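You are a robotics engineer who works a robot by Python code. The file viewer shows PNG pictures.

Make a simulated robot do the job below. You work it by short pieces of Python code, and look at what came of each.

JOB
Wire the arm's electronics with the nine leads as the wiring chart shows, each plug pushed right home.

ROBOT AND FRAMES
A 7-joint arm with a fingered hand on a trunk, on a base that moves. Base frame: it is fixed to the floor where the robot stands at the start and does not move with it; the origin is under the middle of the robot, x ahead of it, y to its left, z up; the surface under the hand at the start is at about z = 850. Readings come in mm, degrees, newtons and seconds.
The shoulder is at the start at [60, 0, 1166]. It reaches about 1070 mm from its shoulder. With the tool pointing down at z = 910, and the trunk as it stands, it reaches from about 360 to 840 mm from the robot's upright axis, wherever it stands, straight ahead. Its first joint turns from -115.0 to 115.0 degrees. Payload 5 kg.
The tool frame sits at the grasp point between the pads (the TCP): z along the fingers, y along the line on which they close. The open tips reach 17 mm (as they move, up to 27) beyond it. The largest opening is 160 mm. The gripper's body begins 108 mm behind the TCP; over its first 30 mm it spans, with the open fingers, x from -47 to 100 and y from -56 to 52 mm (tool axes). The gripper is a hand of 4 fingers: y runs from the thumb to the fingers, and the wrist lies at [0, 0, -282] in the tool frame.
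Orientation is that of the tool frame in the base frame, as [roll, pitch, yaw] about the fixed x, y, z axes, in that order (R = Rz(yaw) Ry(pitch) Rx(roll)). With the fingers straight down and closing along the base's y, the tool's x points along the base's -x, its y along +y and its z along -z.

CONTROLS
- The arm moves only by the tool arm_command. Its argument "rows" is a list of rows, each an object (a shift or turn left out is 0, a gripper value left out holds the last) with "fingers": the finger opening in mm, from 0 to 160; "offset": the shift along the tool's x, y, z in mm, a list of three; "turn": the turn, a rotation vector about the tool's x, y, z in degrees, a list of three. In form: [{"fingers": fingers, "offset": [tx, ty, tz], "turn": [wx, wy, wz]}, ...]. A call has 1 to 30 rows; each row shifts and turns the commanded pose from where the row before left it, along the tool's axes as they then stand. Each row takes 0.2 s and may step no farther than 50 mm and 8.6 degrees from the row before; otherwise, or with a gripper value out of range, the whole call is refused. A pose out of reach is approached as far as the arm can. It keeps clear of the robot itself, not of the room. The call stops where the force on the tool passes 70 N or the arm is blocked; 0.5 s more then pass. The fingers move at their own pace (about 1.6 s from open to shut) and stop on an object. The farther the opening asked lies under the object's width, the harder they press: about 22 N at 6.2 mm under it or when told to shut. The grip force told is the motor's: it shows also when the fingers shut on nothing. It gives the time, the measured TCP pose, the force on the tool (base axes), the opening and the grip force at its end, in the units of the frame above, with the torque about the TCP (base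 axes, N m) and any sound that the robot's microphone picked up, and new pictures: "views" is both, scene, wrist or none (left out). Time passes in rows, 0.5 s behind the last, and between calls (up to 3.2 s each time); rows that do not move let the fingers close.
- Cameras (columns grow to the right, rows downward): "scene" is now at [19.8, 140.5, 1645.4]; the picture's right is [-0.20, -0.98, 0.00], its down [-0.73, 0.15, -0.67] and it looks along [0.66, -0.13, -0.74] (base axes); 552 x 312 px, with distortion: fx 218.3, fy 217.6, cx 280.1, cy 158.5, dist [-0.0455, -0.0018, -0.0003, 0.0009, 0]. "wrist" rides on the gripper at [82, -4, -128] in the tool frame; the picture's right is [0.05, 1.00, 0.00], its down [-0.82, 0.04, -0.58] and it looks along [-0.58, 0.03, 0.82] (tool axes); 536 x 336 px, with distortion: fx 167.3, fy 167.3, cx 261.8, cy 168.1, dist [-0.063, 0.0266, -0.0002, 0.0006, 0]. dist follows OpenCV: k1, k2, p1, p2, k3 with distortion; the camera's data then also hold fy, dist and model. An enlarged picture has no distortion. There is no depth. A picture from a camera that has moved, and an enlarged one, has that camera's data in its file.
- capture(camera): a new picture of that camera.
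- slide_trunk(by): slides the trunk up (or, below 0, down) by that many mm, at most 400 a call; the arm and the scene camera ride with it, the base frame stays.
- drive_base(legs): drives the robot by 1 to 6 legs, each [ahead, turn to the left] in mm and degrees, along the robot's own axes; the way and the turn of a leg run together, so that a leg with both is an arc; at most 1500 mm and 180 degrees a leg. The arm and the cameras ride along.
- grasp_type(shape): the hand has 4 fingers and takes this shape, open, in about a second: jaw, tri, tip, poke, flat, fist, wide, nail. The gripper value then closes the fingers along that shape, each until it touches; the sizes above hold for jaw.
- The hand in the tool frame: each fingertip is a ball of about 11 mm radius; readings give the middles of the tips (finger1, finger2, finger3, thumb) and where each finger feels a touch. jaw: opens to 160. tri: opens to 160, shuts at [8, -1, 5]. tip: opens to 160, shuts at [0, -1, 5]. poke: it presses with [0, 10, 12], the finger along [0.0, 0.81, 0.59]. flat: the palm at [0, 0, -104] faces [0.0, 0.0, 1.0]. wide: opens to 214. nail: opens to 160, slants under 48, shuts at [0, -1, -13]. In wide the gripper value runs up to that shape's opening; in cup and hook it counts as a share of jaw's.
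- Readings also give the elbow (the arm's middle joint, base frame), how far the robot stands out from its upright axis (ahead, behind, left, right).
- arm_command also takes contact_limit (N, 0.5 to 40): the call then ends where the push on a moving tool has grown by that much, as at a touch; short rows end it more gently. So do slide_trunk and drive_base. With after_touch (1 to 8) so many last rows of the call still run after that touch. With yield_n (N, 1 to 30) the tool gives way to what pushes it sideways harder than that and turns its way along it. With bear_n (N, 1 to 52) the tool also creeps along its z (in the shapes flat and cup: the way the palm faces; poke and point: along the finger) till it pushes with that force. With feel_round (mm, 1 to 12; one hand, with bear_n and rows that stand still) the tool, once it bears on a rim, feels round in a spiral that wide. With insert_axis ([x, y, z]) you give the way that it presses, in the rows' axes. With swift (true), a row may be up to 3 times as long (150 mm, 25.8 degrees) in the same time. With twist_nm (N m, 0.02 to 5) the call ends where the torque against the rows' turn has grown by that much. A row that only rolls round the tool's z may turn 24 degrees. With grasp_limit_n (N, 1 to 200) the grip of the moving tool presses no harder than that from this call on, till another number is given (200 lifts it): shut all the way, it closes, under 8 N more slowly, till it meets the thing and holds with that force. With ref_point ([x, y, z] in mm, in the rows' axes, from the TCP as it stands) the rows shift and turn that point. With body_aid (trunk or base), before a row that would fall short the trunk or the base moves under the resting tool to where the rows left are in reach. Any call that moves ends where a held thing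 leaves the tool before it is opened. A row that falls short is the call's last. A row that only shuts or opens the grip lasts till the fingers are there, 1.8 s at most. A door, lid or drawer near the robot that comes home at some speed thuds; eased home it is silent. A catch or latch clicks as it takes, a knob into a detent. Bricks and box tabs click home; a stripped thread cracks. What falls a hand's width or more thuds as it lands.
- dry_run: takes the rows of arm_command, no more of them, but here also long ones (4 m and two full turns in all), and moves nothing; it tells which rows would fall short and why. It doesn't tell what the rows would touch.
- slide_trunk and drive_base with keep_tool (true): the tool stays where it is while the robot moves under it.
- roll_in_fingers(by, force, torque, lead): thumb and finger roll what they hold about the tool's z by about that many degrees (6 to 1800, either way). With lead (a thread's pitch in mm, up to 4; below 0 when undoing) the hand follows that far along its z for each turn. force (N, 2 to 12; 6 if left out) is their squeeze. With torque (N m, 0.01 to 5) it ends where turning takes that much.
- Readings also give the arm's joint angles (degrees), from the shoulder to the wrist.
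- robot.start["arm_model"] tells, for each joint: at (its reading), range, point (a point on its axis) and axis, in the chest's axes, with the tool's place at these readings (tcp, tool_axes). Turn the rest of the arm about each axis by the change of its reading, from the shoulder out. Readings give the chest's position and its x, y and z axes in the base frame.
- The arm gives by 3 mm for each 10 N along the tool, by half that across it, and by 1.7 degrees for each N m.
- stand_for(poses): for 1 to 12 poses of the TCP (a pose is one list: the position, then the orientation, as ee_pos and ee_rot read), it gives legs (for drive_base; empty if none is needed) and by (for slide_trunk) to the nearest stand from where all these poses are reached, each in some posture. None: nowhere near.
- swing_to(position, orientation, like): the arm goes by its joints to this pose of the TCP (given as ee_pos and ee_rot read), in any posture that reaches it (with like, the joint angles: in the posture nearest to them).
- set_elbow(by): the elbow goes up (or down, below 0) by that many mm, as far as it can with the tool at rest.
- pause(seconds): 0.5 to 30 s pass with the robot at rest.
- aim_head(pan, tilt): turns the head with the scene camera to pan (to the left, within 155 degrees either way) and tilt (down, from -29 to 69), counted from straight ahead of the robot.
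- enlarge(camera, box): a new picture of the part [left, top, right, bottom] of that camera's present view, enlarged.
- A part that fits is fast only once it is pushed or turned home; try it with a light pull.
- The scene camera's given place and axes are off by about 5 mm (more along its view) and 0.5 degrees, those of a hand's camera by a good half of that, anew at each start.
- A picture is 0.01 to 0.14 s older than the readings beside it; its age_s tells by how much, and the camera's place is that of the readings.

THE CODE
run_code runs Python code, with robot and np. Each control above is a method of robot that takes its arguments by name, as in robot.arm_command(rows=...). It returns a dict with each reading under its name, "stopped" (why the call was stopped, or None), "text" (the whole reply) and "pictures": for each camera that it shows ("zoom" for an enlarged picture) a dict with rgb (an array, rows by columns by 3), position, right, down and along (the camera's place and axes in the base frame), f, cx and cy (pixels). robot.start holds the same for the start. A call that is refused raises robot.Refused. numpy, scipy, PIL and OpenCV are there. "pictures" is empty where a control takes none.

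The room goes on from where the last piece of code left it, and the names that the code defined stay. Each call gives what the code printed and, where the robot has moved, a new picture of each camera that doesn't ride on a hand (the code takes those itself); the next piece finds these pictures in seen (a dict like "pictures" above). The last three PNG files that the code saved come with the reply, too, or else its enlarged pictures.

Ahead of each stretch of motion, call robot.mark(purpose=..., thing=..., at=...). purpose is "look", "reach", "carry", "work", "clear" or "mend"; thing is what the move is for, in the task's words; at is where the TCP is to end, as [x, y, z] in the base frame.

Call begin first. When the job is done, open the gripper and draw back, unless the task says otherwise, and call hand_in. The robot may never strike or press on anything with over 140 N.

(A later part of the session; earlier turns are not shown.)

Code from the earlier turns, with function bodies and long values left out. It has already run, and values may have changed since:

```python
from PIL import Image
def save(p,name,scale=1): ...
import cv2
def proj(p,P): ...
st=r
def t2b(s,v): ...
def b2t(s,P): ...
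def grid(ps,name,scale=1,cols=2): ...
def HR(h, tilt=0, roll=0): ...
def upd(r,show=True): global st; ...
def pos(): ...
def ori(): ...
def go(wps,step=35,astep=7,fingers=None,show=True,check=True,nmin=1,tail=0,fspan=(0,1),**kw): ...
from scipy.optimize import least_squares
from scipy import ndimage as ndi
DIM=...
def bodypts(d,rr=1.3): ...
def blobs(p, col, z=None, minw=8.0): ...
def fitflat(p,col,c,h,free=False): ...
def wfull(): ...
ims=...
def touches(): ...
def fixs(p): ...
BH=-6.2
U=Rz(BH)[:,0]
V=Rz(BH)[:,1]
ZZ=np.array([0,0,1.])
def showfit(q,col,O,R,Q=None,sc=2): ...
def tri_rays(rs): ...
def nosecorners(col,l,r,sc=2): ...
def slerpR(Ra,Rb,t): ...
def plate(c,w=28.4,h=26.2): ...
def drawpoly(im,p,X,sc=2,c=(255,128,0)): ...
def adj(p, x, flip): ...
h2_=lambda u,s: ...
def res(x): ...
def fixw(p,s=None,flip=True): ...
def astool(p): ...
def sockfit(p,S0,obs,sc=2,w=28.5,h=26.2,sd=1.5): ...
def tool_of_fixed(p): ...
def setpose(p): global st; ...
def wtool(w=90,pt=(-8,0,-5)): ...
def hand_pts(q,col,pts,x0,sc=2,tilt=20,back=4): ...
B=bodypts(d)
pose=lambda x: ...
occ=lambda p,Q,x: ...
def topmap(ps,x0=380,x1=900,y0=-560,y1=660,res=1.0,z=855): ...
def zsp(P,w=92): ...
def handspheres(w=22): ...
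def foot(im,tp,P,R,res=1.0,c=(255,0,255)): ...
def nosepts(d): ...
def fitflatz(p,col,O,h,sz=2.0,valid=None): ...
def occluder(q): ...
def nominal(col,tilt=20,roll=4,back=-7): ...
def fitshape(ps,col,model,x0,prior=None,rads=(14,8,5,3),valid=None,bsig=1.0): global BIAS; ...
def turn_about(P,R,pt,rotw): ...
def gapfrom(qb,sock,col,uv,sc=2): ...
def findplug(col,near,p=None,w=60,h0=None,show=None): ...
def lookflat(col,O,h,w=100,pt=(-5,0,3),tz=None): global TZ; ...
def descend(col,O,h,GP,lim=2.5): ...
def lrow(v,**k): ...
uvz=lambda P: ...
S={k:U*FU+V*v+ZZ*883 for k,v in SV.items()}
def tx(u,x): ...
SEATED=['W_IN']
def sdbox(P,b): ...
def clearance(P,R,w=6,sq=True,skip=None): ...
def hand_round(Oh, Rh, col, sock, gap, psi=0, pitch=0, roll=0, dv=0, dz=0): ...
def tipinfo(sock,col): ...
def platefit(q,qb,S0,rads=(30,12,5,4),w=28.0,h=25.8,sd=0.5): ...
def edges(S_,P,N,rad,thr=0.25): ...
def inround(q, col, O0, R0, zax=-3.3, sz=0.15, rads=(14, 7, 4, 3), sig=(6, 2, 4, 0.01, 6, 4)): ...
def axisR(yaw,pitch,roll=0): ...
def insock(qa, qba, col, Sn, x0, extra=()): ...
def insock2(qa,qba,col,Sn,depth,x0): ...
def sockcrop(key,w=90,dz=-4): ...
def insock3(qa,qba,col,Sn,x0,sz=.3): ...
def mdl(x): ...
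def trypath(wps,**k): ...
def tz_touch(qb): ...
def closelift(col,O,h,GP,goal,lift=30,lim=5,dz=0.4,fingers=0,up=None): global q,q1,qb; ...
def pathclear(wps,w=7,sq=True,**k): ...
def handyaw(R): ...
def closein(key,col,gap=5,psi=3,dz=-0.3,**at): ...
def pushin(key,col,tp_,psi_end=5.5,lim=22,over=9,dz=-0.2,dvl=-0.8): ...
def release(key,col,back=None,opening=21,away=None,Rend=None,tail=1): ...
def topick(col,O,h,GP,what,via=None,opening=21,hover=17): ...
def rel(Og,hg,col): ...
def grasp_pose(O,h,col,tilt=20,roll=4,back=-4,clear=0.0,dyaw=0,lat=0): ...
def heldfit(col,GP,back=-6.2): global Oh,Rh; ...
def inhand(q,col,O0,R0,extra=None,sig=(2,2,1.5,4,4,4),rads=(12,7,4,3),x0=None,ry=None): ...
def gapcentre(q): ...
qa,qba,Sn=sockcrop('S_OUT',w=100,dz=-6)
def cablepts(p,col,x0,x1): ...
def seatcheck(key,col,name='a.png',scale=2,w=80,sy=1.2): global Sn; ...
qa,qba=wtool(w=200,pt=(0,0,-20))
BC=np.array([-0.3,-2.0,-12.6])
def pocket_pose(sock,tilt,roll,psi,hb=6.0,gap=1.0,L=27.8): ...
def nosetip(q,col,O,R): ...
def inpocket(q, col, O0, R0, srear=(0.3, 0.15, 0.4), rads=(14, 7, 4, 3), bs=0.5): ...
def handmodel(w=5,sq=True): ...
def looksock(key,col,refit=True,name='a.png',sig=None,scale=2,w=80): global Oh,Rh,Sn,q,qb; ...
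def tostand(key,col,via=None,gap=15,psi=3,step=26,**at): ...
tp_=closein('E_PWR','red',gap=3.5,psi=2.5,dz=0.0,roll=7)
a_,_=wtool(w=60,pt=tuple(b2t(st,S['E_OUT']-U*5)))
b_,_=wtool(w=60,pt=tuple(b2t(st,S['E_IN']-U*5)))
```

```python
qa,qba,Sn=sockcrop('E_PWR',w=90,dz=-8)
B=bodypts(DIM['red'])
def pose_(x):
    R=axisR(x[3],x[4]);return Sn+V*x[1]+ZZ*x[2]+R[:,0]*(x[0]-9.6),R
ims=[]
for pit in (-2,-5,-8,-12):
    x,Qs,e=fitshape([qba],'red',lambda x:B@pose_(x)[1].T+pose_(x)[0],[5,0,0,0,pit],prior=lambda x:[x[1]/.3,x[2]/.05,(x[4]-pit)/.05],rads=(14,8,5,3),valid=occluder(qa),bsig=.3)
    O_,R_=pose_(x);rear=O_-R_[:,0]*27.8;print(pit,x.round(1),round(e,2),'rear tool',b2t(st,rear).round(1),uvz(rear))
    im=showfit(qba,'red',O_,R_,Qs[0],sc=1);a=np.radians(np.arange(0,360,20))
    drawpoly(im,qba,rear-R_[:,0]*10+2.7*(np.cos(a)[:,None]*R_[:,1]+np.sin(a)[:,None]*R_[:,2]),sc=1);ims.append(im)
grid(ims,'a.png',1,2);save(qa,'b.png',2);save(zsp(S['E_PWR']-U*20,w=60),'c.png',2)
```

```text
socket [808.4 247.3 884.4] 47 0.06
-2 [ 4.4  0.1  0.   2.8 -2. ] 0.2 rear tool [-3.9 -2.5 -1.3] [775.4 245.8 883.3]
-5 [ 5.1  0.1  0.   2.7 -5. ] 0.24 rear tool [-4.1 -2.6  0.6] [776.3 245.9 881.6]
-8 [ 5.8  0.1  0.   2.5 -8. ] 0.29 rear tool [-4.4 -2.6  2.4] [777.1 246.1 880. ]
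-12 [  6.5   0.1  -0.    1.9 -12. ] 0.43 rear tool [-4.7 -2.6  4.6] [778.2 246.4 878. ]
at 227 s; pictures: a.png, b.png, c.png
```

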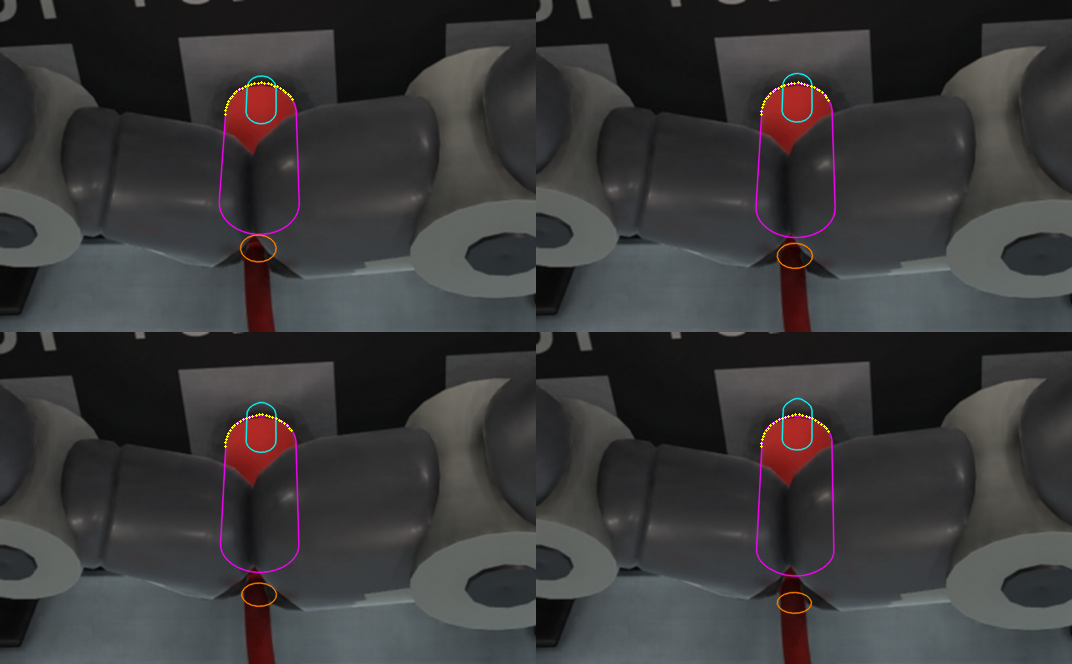

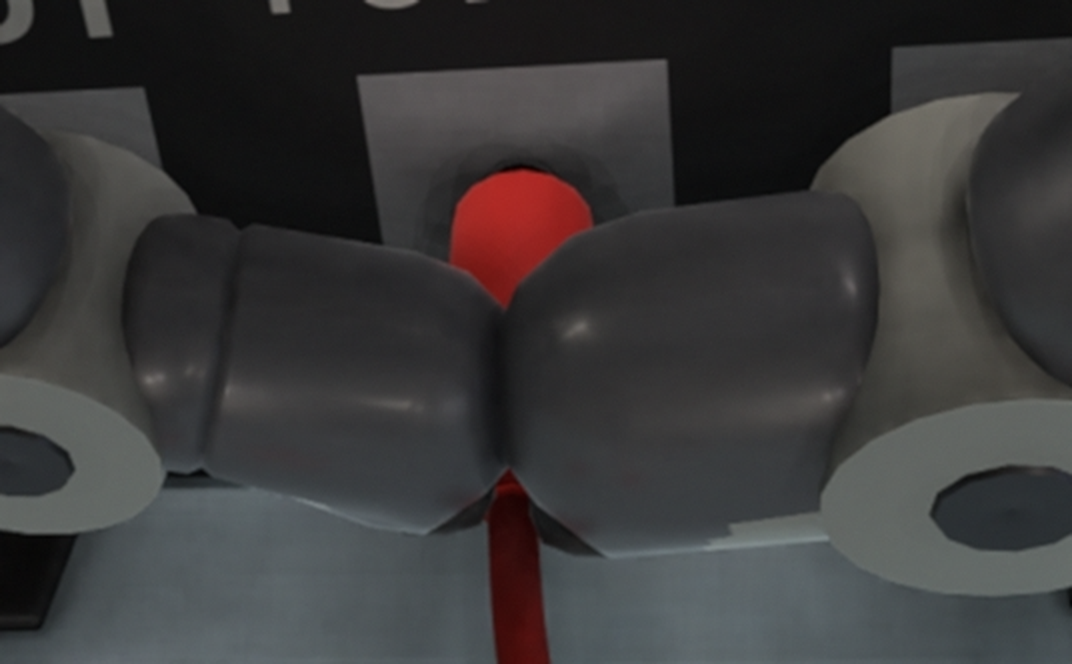

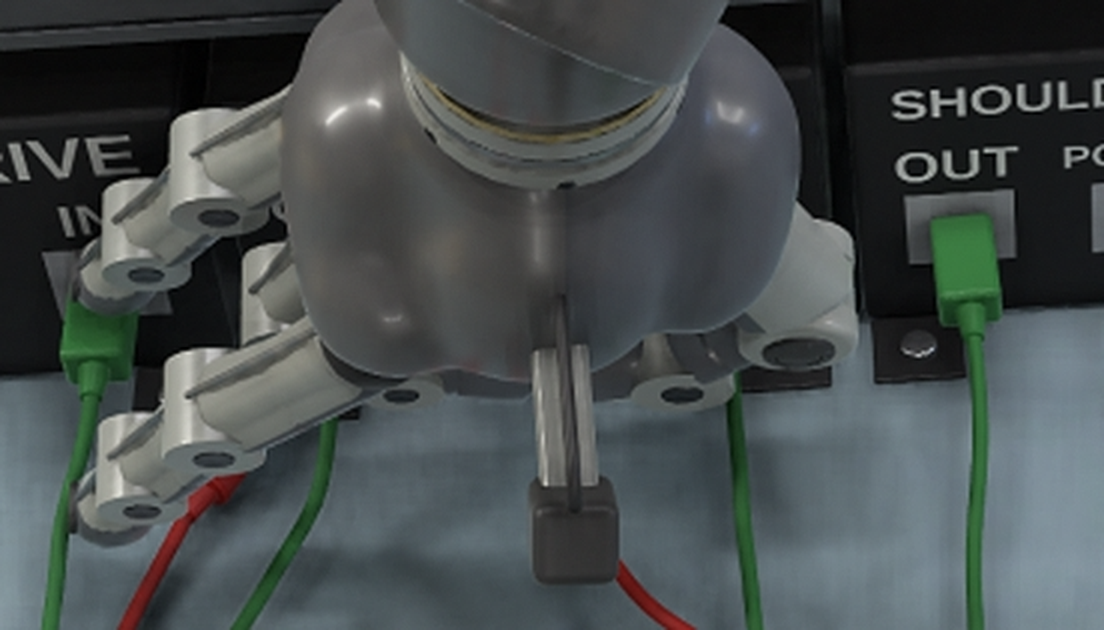

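```python
def ballpose(c,tilt,roll,psi):
    R=HR(BH+psi,tilt,roll);return c-R@BC,R
print('balls now',uvz(t2b(st,BC)))
out=[]
for tilt in (22,26,30,34,38):
    best=None
    for roll in np.arange(-3,9,1.):
        for psi in (-1,0,1,2,3,5):
            P,R=ballpose(Sn-U*(4.6+27.8+11.5)+ZZ*3.5,tilt,roll,psi);c1=clearance(P,R,w=8,sq=False);c2=clearance(P,R,w=0,sq=True)
            P,R=ballpose(Sn-U*(1+27.8+9)+ZZ*6.5,tilt,roll,psi+1.5);c3=clearance(P,R,w=0,sq=True)
            m=min([6]+list(c1.values())+list(c2.values())+list(c3.values()))
            if best is None or m>best[0]: best=(m,roll,psi,c1,c2,c3)
    print(tilt,best)
```

```text
balls now [768.3 245.  892.8]
22 (-2.0, np.float64(4.0), 0, {'fin:E_OUT': 3.6, 'thumb:E_IN': -2.0}, {'thumb:E_IN': 0.7, 'F-:box': 2.9, 'F-:W_IN': -1.5, 'F-n:box': 2.4, 'F-n:W_IN': 1.9}, {'thumb:E_IN': -0.5, 'F-:box': -0.3, 'F-:W_IN': 1.5, 'F-n:box': -0.6, 'F-n:W_IN': 4.4})
26 (-1.6, np.float64(3.0), 0, {'fin:E_OUT': 3.2, 'thumb:E_IN': -1.6}, {'fin:E_OUT': 5.6, 'thumb:E_IN': 1.1, 'F-:box': 3.1, 'F-:W_IN': -1.2, 'F-n:box': 2.5, 'F-n:W_IN': 1.7}, {'fin:E_OUT': 5.7, 'thumb:E_IN': -0.1, 'F-:box': -0.1, 'F-:W_IN': 1.8, 'F-n:box': -0.5, 'F-n:W_IN': 4.2})
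30 (-1.1, np.float64(2.0), 0, {'fin:E_OUT': 2.8, 'thumb:E_IN': -1.1}, {'fin:E_OUT': 5.3, 'thumb:E_IN': 1.5, 'F-:box': 3.5, 'F-:W_IN': -1.0, 'F-n:box': 2.8, 'F-n:W_IN': 1.5}, {'fin:E_OUT': 5.2, 'thumb:E_IN': 0.2, 'F-:box': 0.3, 'F-:W_IN': 2.0, 'F-n:box': -0.1, 'F-n:W_IN': 4.0})
34 (-0.8, np.float64(1.0), 0, {'fin:E_OUT': 2.4, 'thumb:E_IN': -0.6}, {'fin:E_OUT': 5.0, 'thumb:E_IN': 1.9, 'F+:tab': 4.7, 'F+n:tab': 4.8, 'F-:box': 4.0, 'F-:W_IN': -0.8, 'F-n:box': 3.3, 'F-n:W_IN': 1.4}, {'fin:E_OUT': 4.7, 'thumb:E_IN': 0.6, 'F-:box': 0.8, 'F-:W_IN': 2.2, 'F-n:box': 0.4, 'F-n:W_IN': 3.8})
38 (-0.5, np.float64(1.0), 0, {'fin:E_OUT': 2.4, 'thumb:E_IN': -0.5}, {'fin:E_OUT': 5.0, 'thumb:E_IN': 2.0, 'F+:tab': 3.4, 'F+n:tab': 3.3, 'F-:box': 4.7, 'F-:W_IN': 1.3, 'F-n:box': 4.0, 'F-n:W_IN': 2.5}, {'fin:E_OUT': 4.6, 'thumb:E_IN': 0.5, 'F-:box': 1.5, 'F-:W_IN': 4.3, 'F-n:box': 1.1, 'F-n:W_IN': 5.3})
at 227 s; pictures: none, as the robot has not moved
```

```python
Pg,Rg=ballpose(Sn-U*(4.6+27.8+12.5)+ZZ*3.3-V*0.8,26,3.5,0)
robot.mark(purpose='mend',thing='red plug in ELBOW POWER: deeper grip on its strain relief',at=[float(v) for v in Pg])
r=upd(robot.arm_command(rows=[lrow(-U*3),lrow(-U*3),dict(fingers=9)],grasp_limit_n=5))
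r=go([(pos()*0.5+Pg*0.5+ZZ*2-U*1,slerpR(ori(),Rg,0.8)),(Pg,Rg)],step=3,astep=3,tail=2,check=False)
def socketpose(key,x0=(5,0,0,0,-6),w=90,name='a.png',col='red',spit=6):
    global Sn,qa,qba
    qa,qba,Sn=sockcrop(key,w=w,dz=-8);B=bodypts(DIM[col]);n_=DIM[col]['n']
    def pose_(x):
        R=axisR(x[3],x[4]);return Sn+V*x[1]+ZZ*x[2]+R[:,0]*(x[0]-n_),R
    x,Qs,e=fitshape([qba],col,lambda x:B@pose_(x)[1].T+pose_(x)[0],x0,prior=lambda x:[x[1]/.3,x[2]/.1,(x[4]-x0[4])/spit],rads=(14,8,5,3),valid=occluder(qa),bsig=.3)
    O_,R_=pose_(x);rear=O_-R_[:,0]*DIM[col]['L'];print('depth,v,z,yaw,pitch',x.round(1),round(e,2),len(Qs[0]),'rear tool',b2t(st,rear).round(1),uvz(rear),'balls',uvz(t2b(st,BC)))
    im=showfit(qba,col,O_,R_,Qs[0],sc=2);a=np.radians(np.arange(0,360,20))
    drawpoly(im,qba,rear-R_[:,0]*10+2.7*(np.cos(a)[:,None]*R_[:,1]+np.sin(a)[:,None]*R_[:,2]),sc=2);Image.fromarray(im).save(name);return O_,R_,x
O_,R_,x=socketpose('E_PWR')
```

```text
| t=228.4 ee_pos=[789.3, 166.1, 881.4] ee_rot=[172.4, 19.7, 173.6] contact_force=[0.2, 1.2, 0.9] moment=[-0.02, -0.03, 0.01] gripper_width=9.4 finger_force=0.1 fingertips=[[30.1, 123.9, -15.2], [0.2, 14.6, -12.1], [-30.2, 123.8, -13.6], [0.1, -17.3, -13.7]] joint angles=[8.2, 43.5, 29.3, 104.9, -61.2, 25.6, -32.0]
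    {"joints allow a turn about the tool's z of": [310.0, -140.0]}
| t=230.0 ee_pos=[790.4, 163.5, 878.0] ee_rot=[176.3, 26.0, 171.8] contact_force=[0.0, 0.5, 0.3] moment=[-0.04, 0.01, -0.07] gripper_width=9.6 finger_force=0.0 fingertips=[[30.1, 123.9, -15.2], [0.2, 14.6, -12.1], [-30.2, 121.8, -13.3], [0.1, -17.3, -13.7]] joint angles=[-7.2, 40.4, 13.5, 108.1, -72.8, 19.3, -8.4]
    {'mean force': [-1.21, 0.34, 0.69], "joints allow a turn about the tool's z of": [310.0, -160.0]}
socket [808.1 247.8 884. ] 52 0.08
depth,v,z,yaw,pitch [ 4.   0.   0.   1.8 -1.8] 0.14 67 rear tool [-8.  -0.9 -2.9] [774.8 246.8 883. ] balls [763.6 245.4 888.2]
at 230 s; pictures: scene, a.png
```

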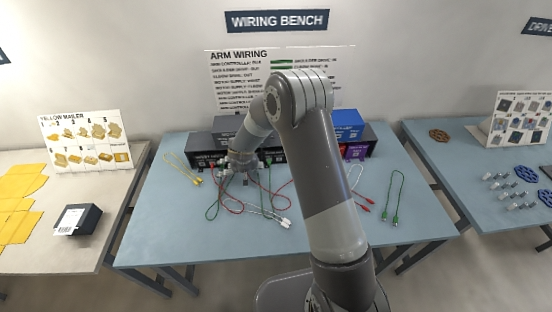

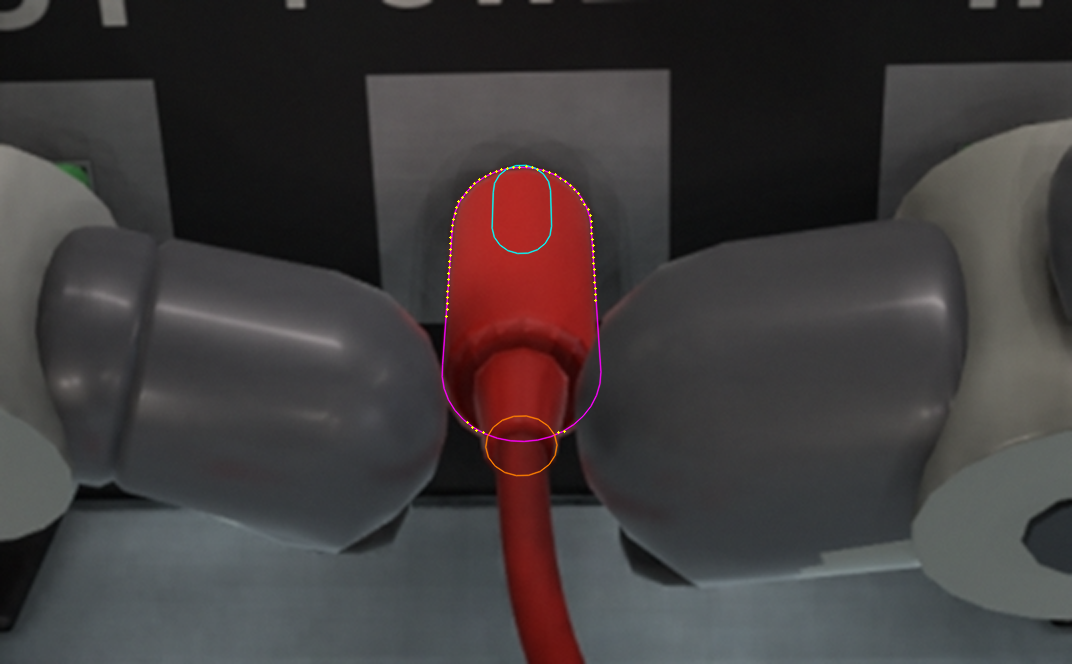

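```python
robot.mark(purpose='work',thing='red plug home into ELBOW POWER',at=[float(v) for v in pos()+U*8])
r=upd(robot.arm_command(rows=[lrow(V*0.6-U*0.5+ZZ*0.3),dict(fingers=1.5)],grasp_limit_n=6))
pk=t2b(st,BC);P1,R1=turn_about(pos(),ori(),pk,[0,0,1.5]);P1=P1+V*1.0+ZZ*0.6+U*4
r=go([(P1,R1),(P1+U*21+V*0.6,R1)],step=1.5,astep=0.8,contact_limit=27,check=False)
x=seatcheck('E_PWR','red',w=90);print([None if t is None else uvz(t) for t in touches()],uvz(t2b(st,BC)))
```

```text
| t=231.1 ee_pos=[790.5, 163.8, 877.8] ee_rot=[176.2, 26.0, 171.9] contact_force=[0.2, -0.2, 1.2] moment=[-0.02, 0.0, 0.0] gripper_width=0.2 finger_force=7.1 fingertips=[[30.4, 123.5, -13.7], [0.1, 9.9, -11.3], [-29.7, 119.6, -10.4], [0.0, -12.3, -13.8]] joint angles=[-7.1, 40.3, 13.5, 108.1, -72.8, 19.2, -8.4]
    {'touch': [None, [-4.1, 1.5, -2.9], None, [-7.0, -3.8, -2.7]], "joints allow a turn about the tool's z of": [310.0, -160.0]}
| t=234.8 ee_pos=[796.7, 165.6, 878.2] ee_rot=[175.4, 26.0, 173.9] contact_force=[-7.4, 1.3, 3.8] moment=[0.3, -0.13, 0.16] gripper_width=0.2 finger_force=6.1 fingertips=[[29.2, 101.0, 2.4], [0.1, 8.9, -12.0], [-29.9, 105.3, 0.3], [0.5, -14.5, -13.1]] joint angles=[-4.6, 41.0, 15.6, 107.2, -71.3, 18.1, -12.8]
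    {'stopped': "stopped in row 16: the force on the tool changed by as much as was asked; the commanded pose now lies on the row's line, as far along as the tool got", 'touch': [None, [-3.8, 1.6, -4.7], [-27.8, 105.0, 7.9], [-5.2, -4.6, -3.7]], "joints allow a turn about the tool's z of": [310.0, -160.0], 'heard': 'snap', 'stopped in row 16': "the force on the tool changed by as much as was asked; the commanded pose now lies on the row's line, as far along as the tool got"}
socket [807.8 247.6 883.6] 44 0.05
seat: gap 0.7 yaw -1.0 pitch 0.1 dv 0.1 roll -0.2 e 0.17 40
[None, array([775.8, 252. , 883.7]), array([799. , 356.1, 890.4]), array([777.7, 245.9, 883. ])] [769.3 247.8 889. ]
at 235 s; pictures: scene, a.png
```

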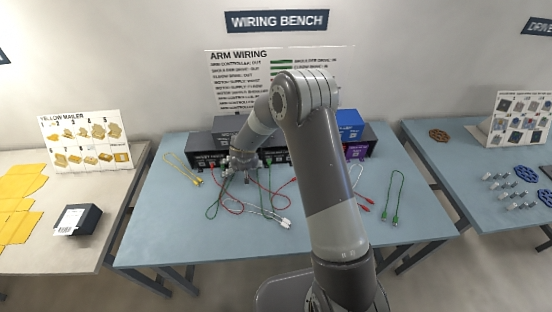

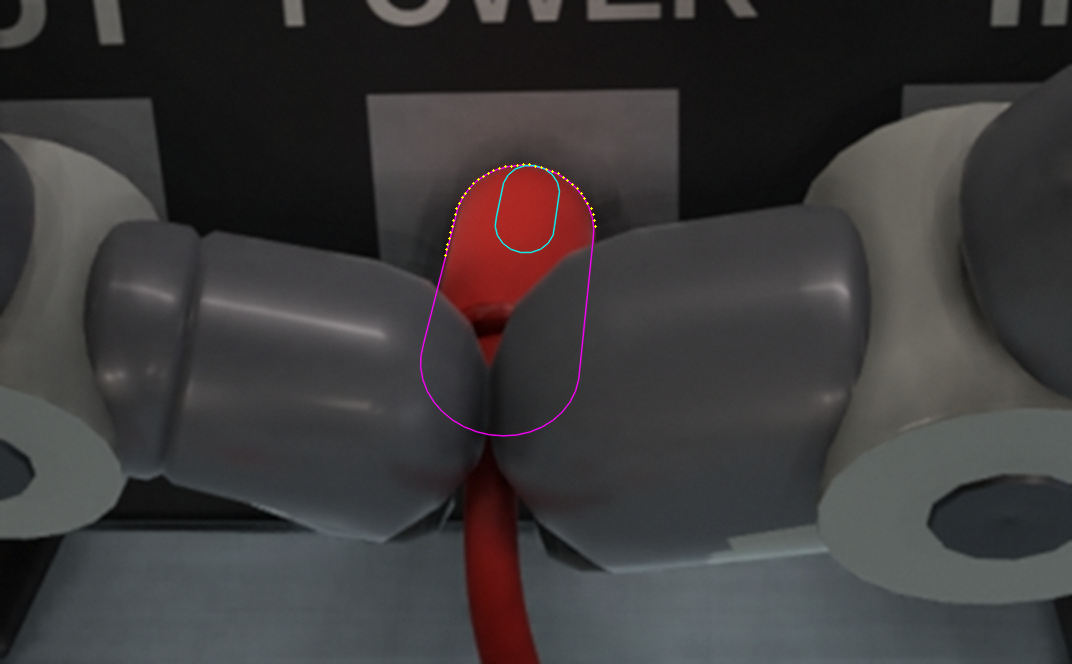

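```python
SEATED.append('E_PWR')
Ph,Rh_=ballpose(S['E_OUT']-U*(28.5+22)+ZZ*26,20,4,3)
robot.mark(purpose='clear',thing='red plug seated in ELBOW POWER',at=[float(v) for v in Ph])
r=upd(robot.arm_command(rows=[lrow(-U*3.5+ZZ*0.5),dict(fingers=14)]))
p0=pos();wps=[(p0-U*6+ZZ*14,None),(p0-U*12+ZZ*22+V*12,None),(Ph,Rh_)];print(pathclear(wps,w=14,sq=False))
r=go(wps,step=16,tail=2,check=False)
x=seatcheck('E_OUT','green',w=90)
save(wfull(),'b.png',2)
```

```text
| t=236.2 ee_pos=[795.1, 166.7, 878.3] ee_rot=[176.6, 25.9, 173.7] contact_force=[-2.7, 3.4, 1.7] moment=[-0.11, 0.0, -0.09] gripper_width=14.6 finger_force=0.1 fingertips=[[30.2, 125.2, -14.6], [-0.6, 18.9, -12.1], [-30.0, 123.7, -15.9], [0.2, -19.8, -14.8]] joint angles=[-6.0, 40.8, 14.9, 107.1, -71.6, 19.8, -12.3]
    {'touch': [None, None, None, [-3.1, -52.4, -10.3]], "joints allow a turn about the tool's z of": [310.0, -160.0]}
{}
| t=237.9 ee_pos=[790.6, 213.1, 897.0] ee_rot=[175.7, 20.3, 175.1] contact_force=[0.1, 0.1, -0.6] moment=[0.03, 0.01, 0.02] gripper_width=15.3 finger_force=0.0 fingertips=[[30.2, 125.2, -14.6], [-0.6, 18.9, -12.1], [-30.4, 125.1, -15.0], [0.8, -20.3, -13.6]] joint angles=[-0.2, 43.1, 27.1, 100.7, -60.4, 32.1, -32.0]
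    {'mean force': [-0.04, 0.24, 0.19], "joints allow a turn about the tool's z of": [310.0, -140.0]}
socket [809.1 295.  883.6] 46 0.06
seat: gap 2.1 yaw -2.2 pitch -0.4 dv 0.3 roll -0.6 e 0.36 83
at 238 s; pictures: scene, a.png, b.png
```

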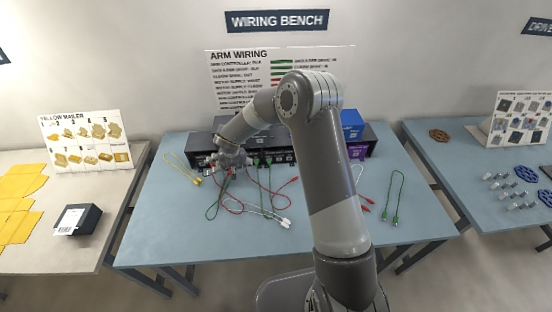

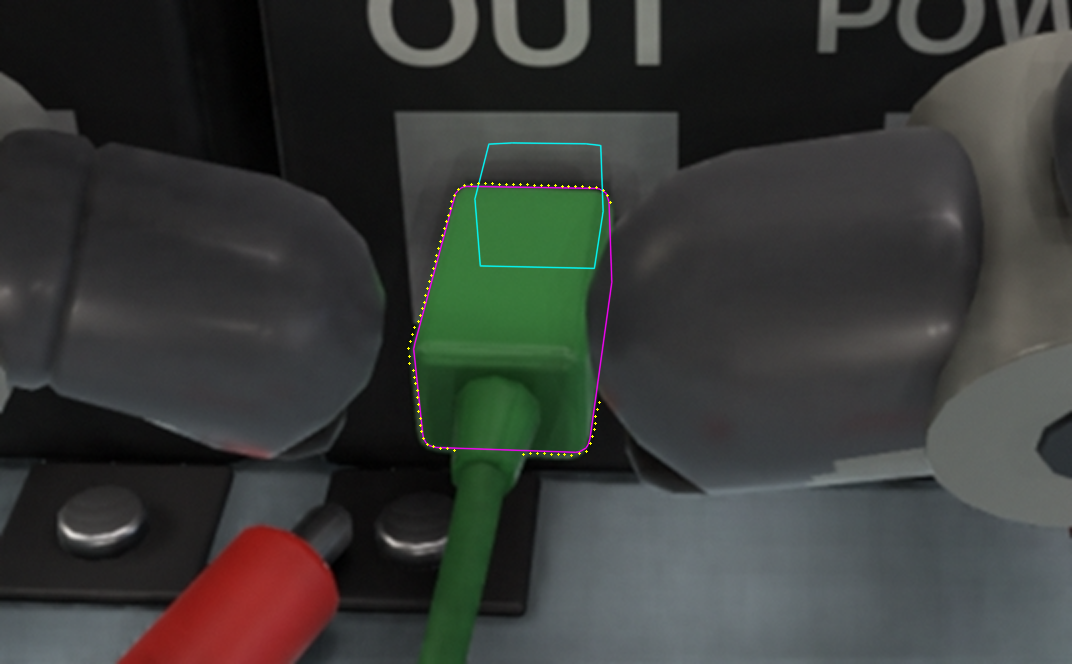

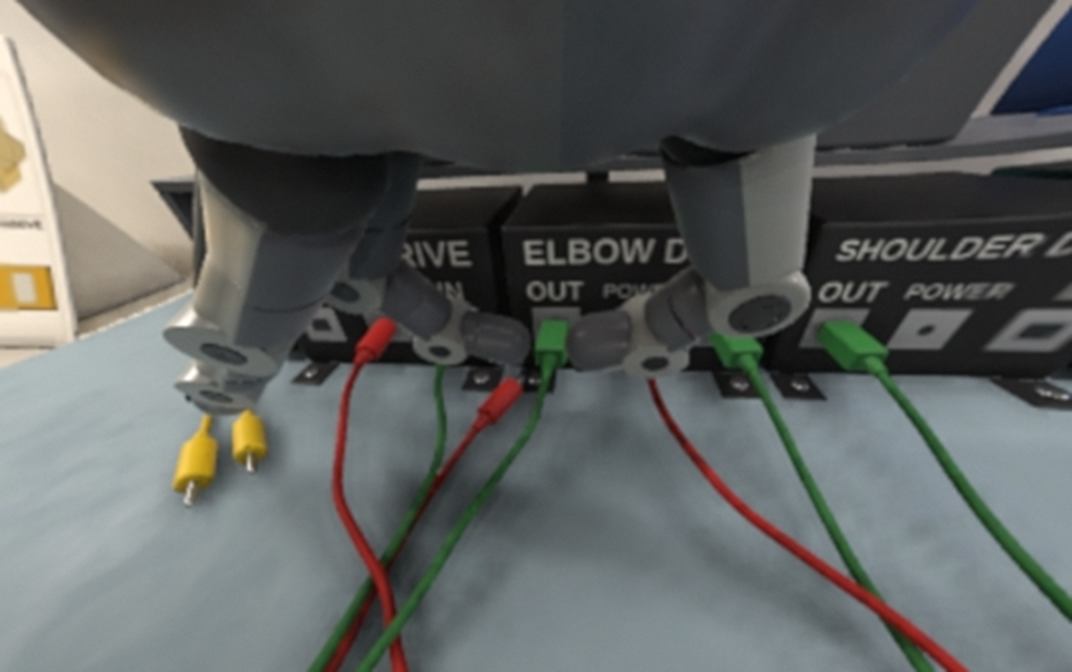

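```python
def seatside(key,col,p,show=True,sc=1):
    d=DIM[col];B=bodypts(d)
    Sx,n,e0=platefit(p,p,S[key]) if False else (None,0,0)
def platefit2(pb,S0,valid=None,rads=(12,6,4,3),w=28.0,h=25.8,sd=0.3):
    I=cv2.GaussianBlur(pb['rgb'].min(2).astype(np.float32),(0,0),0.8);I=np.log(I+60)*1.6;c=np.array(S0,float)
    t=np.linspace(-.42,.42,25);ts=np.linspace(-.42,.44,18)
    loc=np.array([(a*w,h/2) for a in t]+[(w/2,b*h) for b in ts]+[(-w/2,b*h) for b in ts]);nrm=np.array([(0,1)]*25+[(1,0)]*18+[(-1,0)]*18)
    X=lambda c,l:c+l[:,:1]*V+l[:,1:]*ZZ
    for it,rad in enumerate(rads):
        P=proj(pb,X(c,loc));T=proj(pb,X(c,loc+nrm[:,::-1]*0.5))-P;N=np.c_[T[:,1],-T[:,0]];N/=np.linalg.norm(N,axis=1)[:,None]
        N*=np.sign(((proj(pb,X(c,loc+nrm))-P)*N).sum(1))[:,None]
        if it==0:
            best=None
            for du in np.arange(-rad,rad+1,1.):
                for dv in np.arange(-rad,rad+1,1.):
                    A=P+[du,dv]-N*2;B=P+[du,dv]+N*2
                    g=np.nan_to_num(ndi.map_coordinates(I,[A[:,1],A[:,0]],order=0,cval=np.nan)-ndi.map_coordinates(I,[B[:,1],B[:,0]],order=0,cval=np.nan))
                    s_=np.clip(g,-.3,.45).sum()
                    if best is None or s_>best[0]:best=(s_,du,dv)
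            Q=P+best[1:];ok=np.ones(len(P),bool)
        else: Q,ok=edges(I,P,N,rad,thr=0.35)
        f=lambda x:np.r_[((proj(pb,X(x,loc[ok]))-Q[ok])*N[ok]).sum(1),(x-S0)@U/0.1]
        s_=least_squares(f,c,loss='soft_l1',f_scale=0.4);c=s_.x
    return c,int(ok.sum())
def gapany(pb,key,col,sc=1,rads=(8,5,3,2),prad=(14,6,4,3)):
    c,n=platefit2(pb,S[key],rads=prad);B=bodypts(DIM[col])
    mdl=lambda x:(B-[x[0],0,0])@axisR(x[1],x[2],0).T+c+V*x[3]
    x,Qs,e=fitshape([pb],col,mdl,[1,0,0,0],prior=lambda x:[x[2]/.7,x[3]/.3,x[1]/2],rads=rads,bsig=.5)
    R=axisR(x[1],x[2]);im=showfit(pb,col,c+V*x[3]-R[:,0]*x[0],R,None,sc=sc);drawpoly(im,pb,plate(c,28,25.8),sc=sc)
    print(key,'plate',uvz(c),n,'gap %.1f yaw %.1f pitch %.1f dv %.1f'%tuple(x),round(e,2),len(Qs[0]));return im
ims=[]
for key,col in(('S_OUT','green'),('E_IN','green'),('W_PWR','red'),('E_OUT','green')):
    qa,qba=wtool(w=90,pt=tuple(b2t(st,S[key]-U*12)));ims.append(gapany(qba,key,col,prad=(25,8,4,3)))
grid(ims,'a.png',1,2)
p=zsp(S['E_IN']-U*15,w=92);im=None
ims=[gapany(p,k,c,sc=2) for k,c in(('S_OUT','green'),('E_IN','green'),('E_PWR','red'))];Image.fromarray(ims[0]).save('b.png')
```

```text
S_OUT plate [808.3 139.4 883.7] 51 gap 1.2 yaw -1.6 pitch 0.5 dv -0.0 0.44 108
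E_IN plate [808.3 196.6 885.6] 6 gap 3.2 yaw -0.4 pitch -0.0 dv 0.0 0.36 10
W_PWR plate [808.8 402.5 881. ] 16 gap -3.4 yaw 2.5 pitch -0.9 dv 2.9 0.41 105
E_OUT plate [808.8 295.  883.8] 47 gap 2.0 yaw -2.3 pitch -0.4 dv 0.3 0.34 86
S_OUT plate [808.3 143.6 884. ] 61 gap 1.2 yaw -0.6 pitch 0.3 dv -0.1 0.3 106
E_IN plate [808.3 203.9 884.4] 61 gap 1.6 yaw 3.5 pitch 0.2 dv -0.2 0.6 112
E_PWR plate [808.3 235.  891.6] 44 gap 1.0 yaw 0.0 pitch 0.0 dv 0.0 9 0
at 238 s; pictures: a.png, b.png
```

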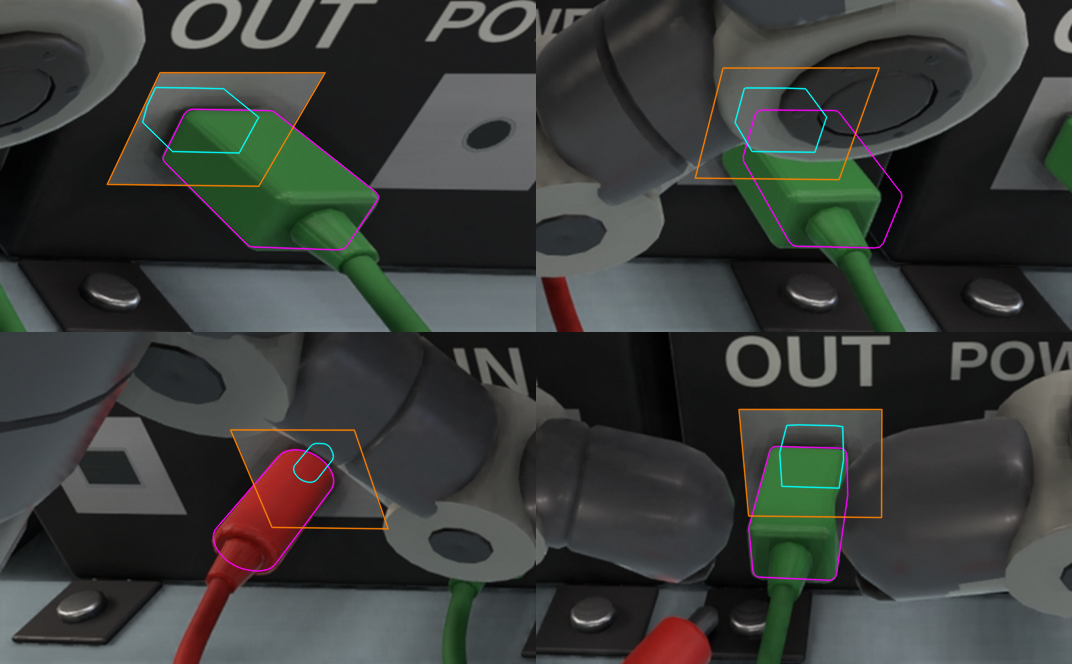

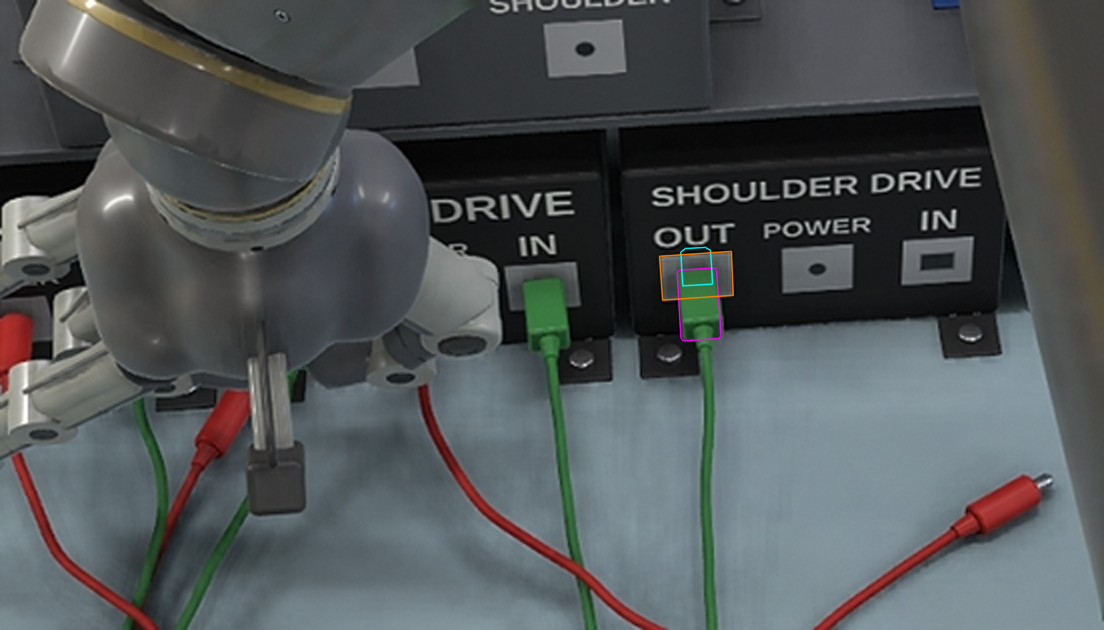

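```python
Se=Sn.copy();print(uvz(Se))
best=None
for tilt in (22,26,30):
  for roll in np.arange(0,9,1.):
    for psi in (0,1,2,3,5):
        P,R=ballpose(Se-U*(1+27.5+10.5)+ZZ*6,tilt,roll,psi);c={k:v for k,v in {**clearance(P,R,w=0,sq=True,skip='E_OUT'),**{'o'+k:v for k,v in clearance(P-U*4,R,w=8,sq=False,skip='E_OUT').items()}}.items()};m=min([6]+list(c.values()))
        if best is None or m>best[0]+0.2: best=(m,tilt,roll,psi,c)
print(best)
Pg,Rg=ballpose(Se-U*(2+27.5+13.5)+ZZ*5.5+V*1.2,*best[1:4])
robot.mark(purpose='mend',thing='green plug in ELBOW OUT pressed home again',at=[float(v) for v in Pg+U*3])
r=go([(Pg+ZZ*8-U*2,Rg),(Pg,Rg)],step=7,astep=3,tail=2,check=False,fingers=9)
O_,R_,x=socketpose('E_OUT',x0=(12,0,0,0,0),col='green',spit=1)
```

```text
[809.1 295.  883.6]
(-1.4, 30, np.float64(1.0), 1, {'thumb:E_PWR': 0.2, 'F-:box': -0.2, 'F-:W_PWR': -1.4, 'F-n:box': -0.7, 'F-n:W_PWR': 5.5, 'othumb:E_PWR': -1.1})
| t=239.6 ee_pos=[800.2, 214.3, 880.0] ee_rot=[178.4, 29.5, 174.2] contact_force=[0.7, 0.2, -1.2] moment=[0.0, -0.01, -0.01] gripper_width=9.6 finger_force=0.1 fingertips=[[30.0, 123.7, -14.2], [0.9, 15.5, -12.3], [-30.3, 123.0, -15.0], [-0.3, -18.0, -13.7]] joint angles=[-17.1, 42.0, 8.9, 104.8, -78.0, 21.8, -0.7]
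    {'mean force': [0.28, 0.02, -0.36], "joints allow a turn about the tool's z of": [300.0, -170.0]}
socket [808.9 296.  882.9] 48 0.05
depth,v,z,yaw,pitch [12.2  0.2  0.  -3.1 -1.5] 0.38 67 rear tool [-8.7 -2.1  0. ] [779.4 297.8 882.1] balls [765.9 297.5 889. ]
at 240 s; pictures: scene, a.png
```

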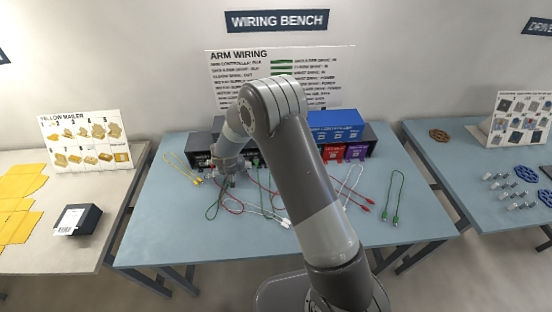

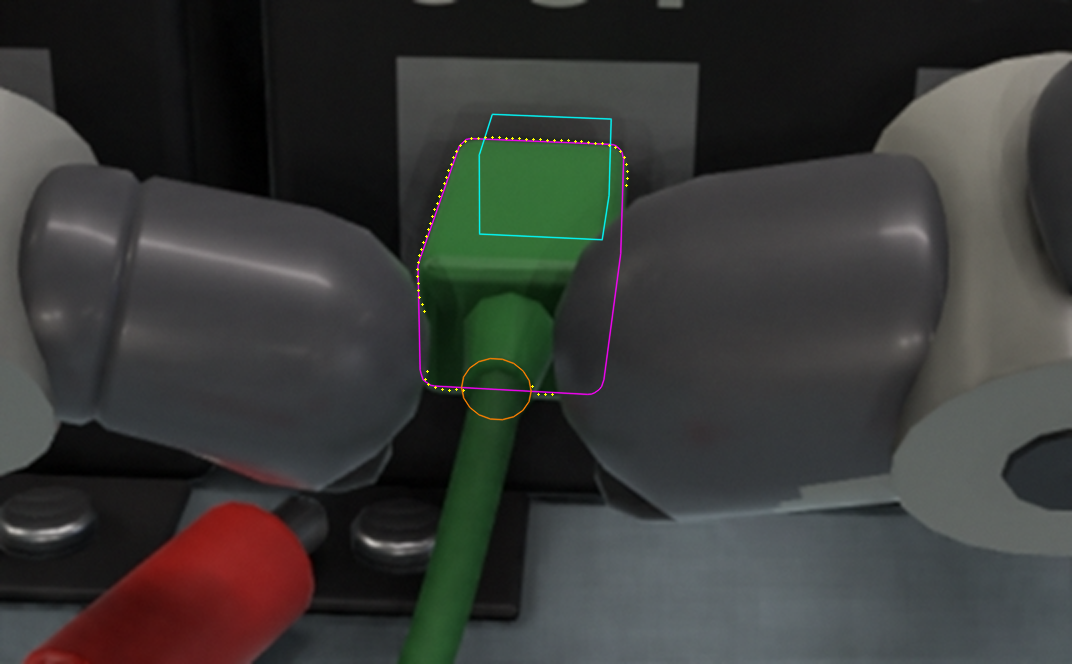

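```python
r=upd(robot.arm_command(rows=[dict(fingers=2)],grasp_limit_n=4))
P1=pos()-V*1.3+ZZ*0.6+U*2
r=go([(P1,None),(P1+U*14,None)],step=1.5,contact_limit=20,check=False)
x=seatcheck('E_OUT','green',w=90);print([None if t is None else uvz(t) for t in touches()],uvz(t2b(st,BC)))
```

```text
| t=240.5 ee_pos=[799.7, 214.4, 880.2] ee_rot=[178.5, 29.4, 174.3] contact_force=[0.1, 0.9, 0.4] moment=[0.0, -0.01, 0.01] gripper_width=0.1 finger_force=4.3 fingertips=[[29.8, 121.2, -11.4], [-0.4, 9.5, -11.5], [-30.2, 120.9, -10.6], [-0.1, -12.8, -14.1]] joint angles=[-17.1, 42.0, 8.9, 104.9, -78.0, 21.8, -0.6]
    {'mean force': [-0.44, 0.13, 0.54], 'touch': [None, [-6.4, 2.1, -2.2], None, [-7.8, -5.1, -0.7]], "joints allow a turn about the tool's z of": [300.0, -170.0]}
| t=243.4 ee_pos=[803.0, 211.9, 879.8] ee_rot=[178.3, 29.5, 174.4] contact_force=[-4.4, -0.3, 2.5] moment=[0.04, -0.03, 0.02] gripper_width=0.1 finger_force=4.2 fingertips=[[30.0, 105.7, -2.3], [-1.0, 10.1, -12.0], [-30.1, 108.5, -2.0], [0.5, -13.9, -13.7]] joint angles=[-16.2, 42.2, 9.4, 104.4, -77.1, 21.5, -2.2]
    {'stopped': "stopped in row 12: the force on the tool changed by as much as was asked; the commanded pose now lies on the row's line, as far along as the tool got", 'touch': [None, [-5.1, 2.0, -2.0], [-27.0, 107.1, 5.8], [-7.6, -5.5, -1.5]], "joints allow a turn about the tool's z of": [300.0, -170.0], 'stopped in row 12': "the force on the tool changed by as much as was asked; the commanded pose now lies on the row's line, as far along as the tool got"}
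socket [809.6 297.1 883.2] 36 0.17
seat: gap 0.5 yaw -0.5 pitch 0.1 dv 0.2 roll -0.4 e 0.15 30
[None, array([780.3, 301.2, 883.6]), array([800.6, 406.7, 890.7]), array([782.9, 293.7, 884.2])] [771.  296.8 890.4]
at 243 s; pictures: scene, a.png
```

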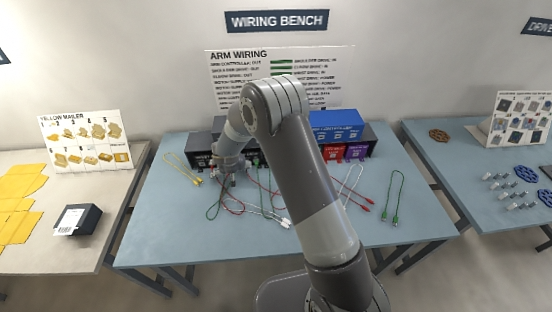

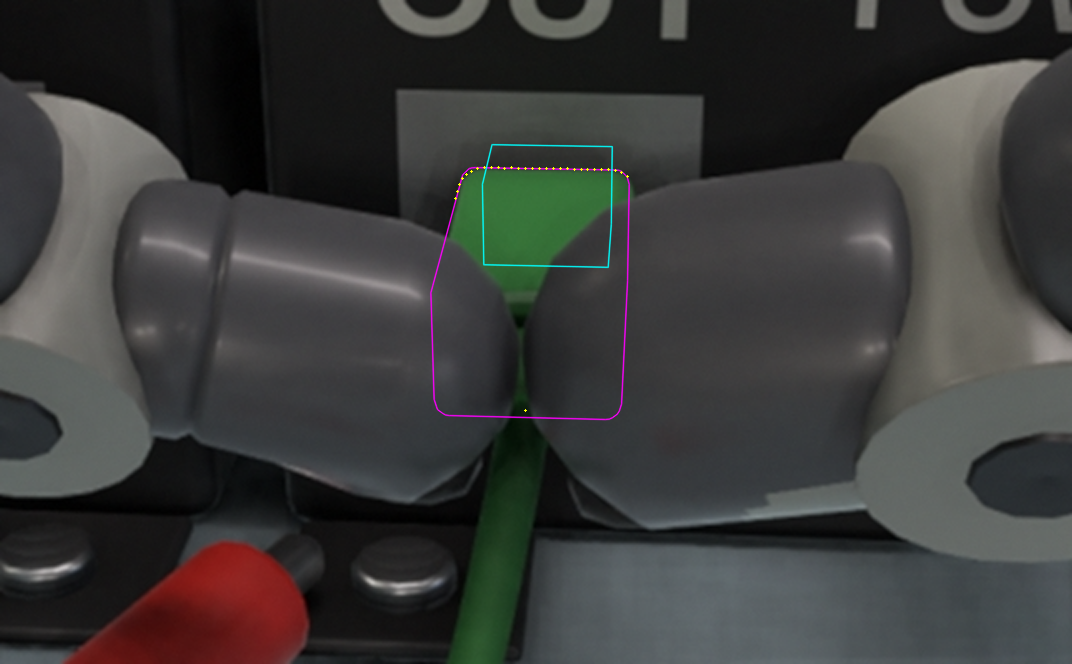

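```python
robot.mark(purpose='clear',thing='green plug seated in ELBOW OUT',at=[float(v) for v in pos()-U*25+ZZ*22])
r=upd(robot.arm_command(rows=[lrow(-U*2+ZZ*0.4),dict(fingers=10),lrow(-U*4+ZZ*1),dict()]))
O_,R_,x=socketpose('E_OUT',x0=(13,0,0,0,0),col='green',spit=1)
x=seatcheck('E_OUT','green',w=90,name='b.png')
```

```text
| t=244.6 ee_pos=[799.5, 215.0, 880.5] ee_rot=[178.8, 29.9, 174.2] contact_force=[-0.4, -0.2, 0.1] moment=[0.0, 0.03, -0.03] gripper_width=8.9 finger_force=0.0 fingertips=[[30.5, 125.0, -14.7], [-0.4, 15.6, -12.3], [-29.8, 125.5, -15.1], [0.1, -17.0, -14.5]] joint angles=[-18.0, 41.8, 8.1, 105.1, -78.6, 21.9, 0.4]
    {"joints allow a turn about the tool's z of": [300.0, -170.0]}
socket [810.2 295.4 884.3] 43 0.09
depth,v,z,yaw,pitch [13.8  0.3  0.  -0.3 -1.4] 0.28 67 rear tool [-9.7 -2.8  1.9] [782.3 295.8 883.7] balls [766.9 296.2 891.6]
socket [810.2 295.4 884.3] 43 0.07
seat: gap 0.6 yaw -0.2 pitch -0.5 dv 0.2 roll -1.2 e 0.22 66
at 245 s; pictures: scene, a.png, b.png
```

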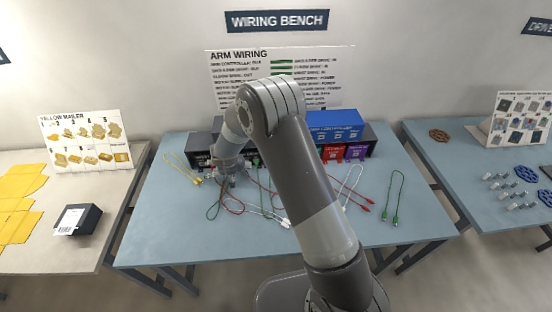

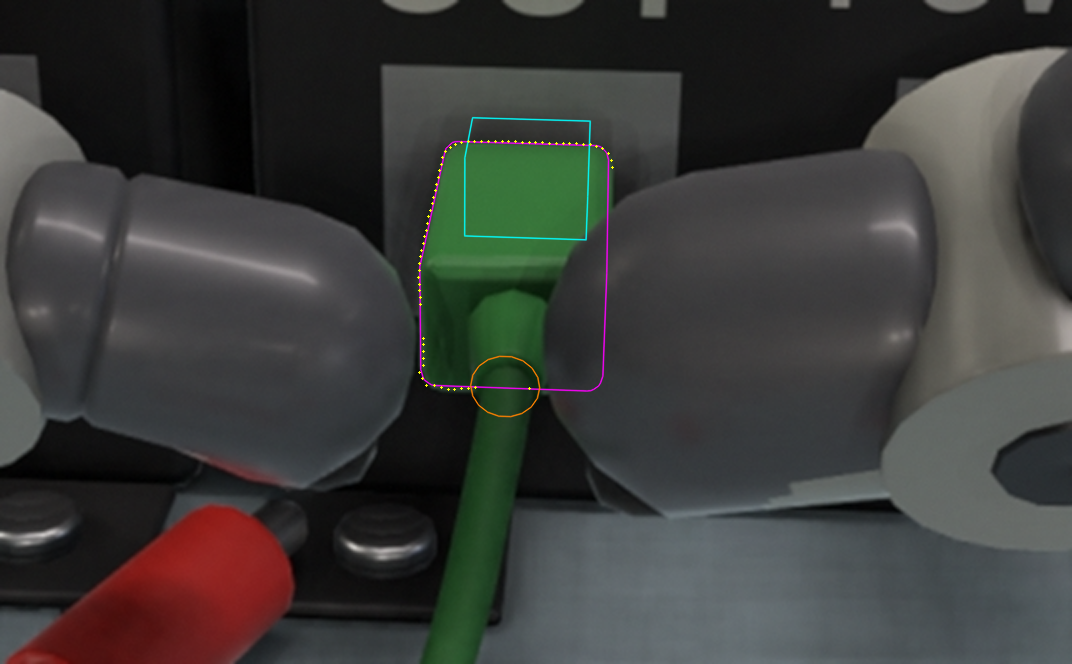

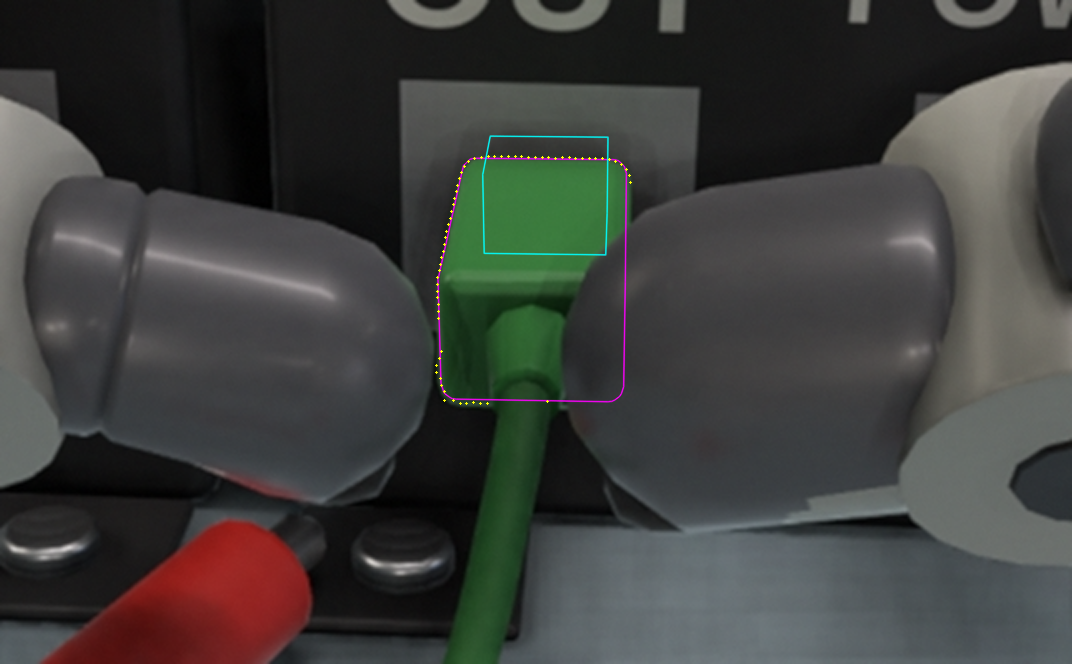

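```python
pa=zsp([860,470,855],w=100);pb=zsp([660,280,855],w=110);pc=zsp([520,80,855],w=110);sc_=fixs(robot.capture(camera='scene')['pictures']['scene'])
im,tp=topmap([sc_,pa,pb,pc],x0=400,x1=1080,y0=-60,y1=700,res=0.7);Image.fromarray(im).save('a.png');save(pa,'b.png',2);save(pb,'c.png',2)
for c,hh in blobs(pa,'yellow'):
    O,h,d,e=fitflat(pa,'yellow',c,hh);print(O,h,e)
```

```text
[860.   325.89 855.5 ] 9.225974854001883 0.5402852643737399
[774.53 370.3  855.5 ] -139.79938097813394 0.1636872198262162
[760.41 387.18 855.5 ] -142.44969625628084 0.1606885111123974
at 245 s; pictures: a.png, b.png, c.png
```

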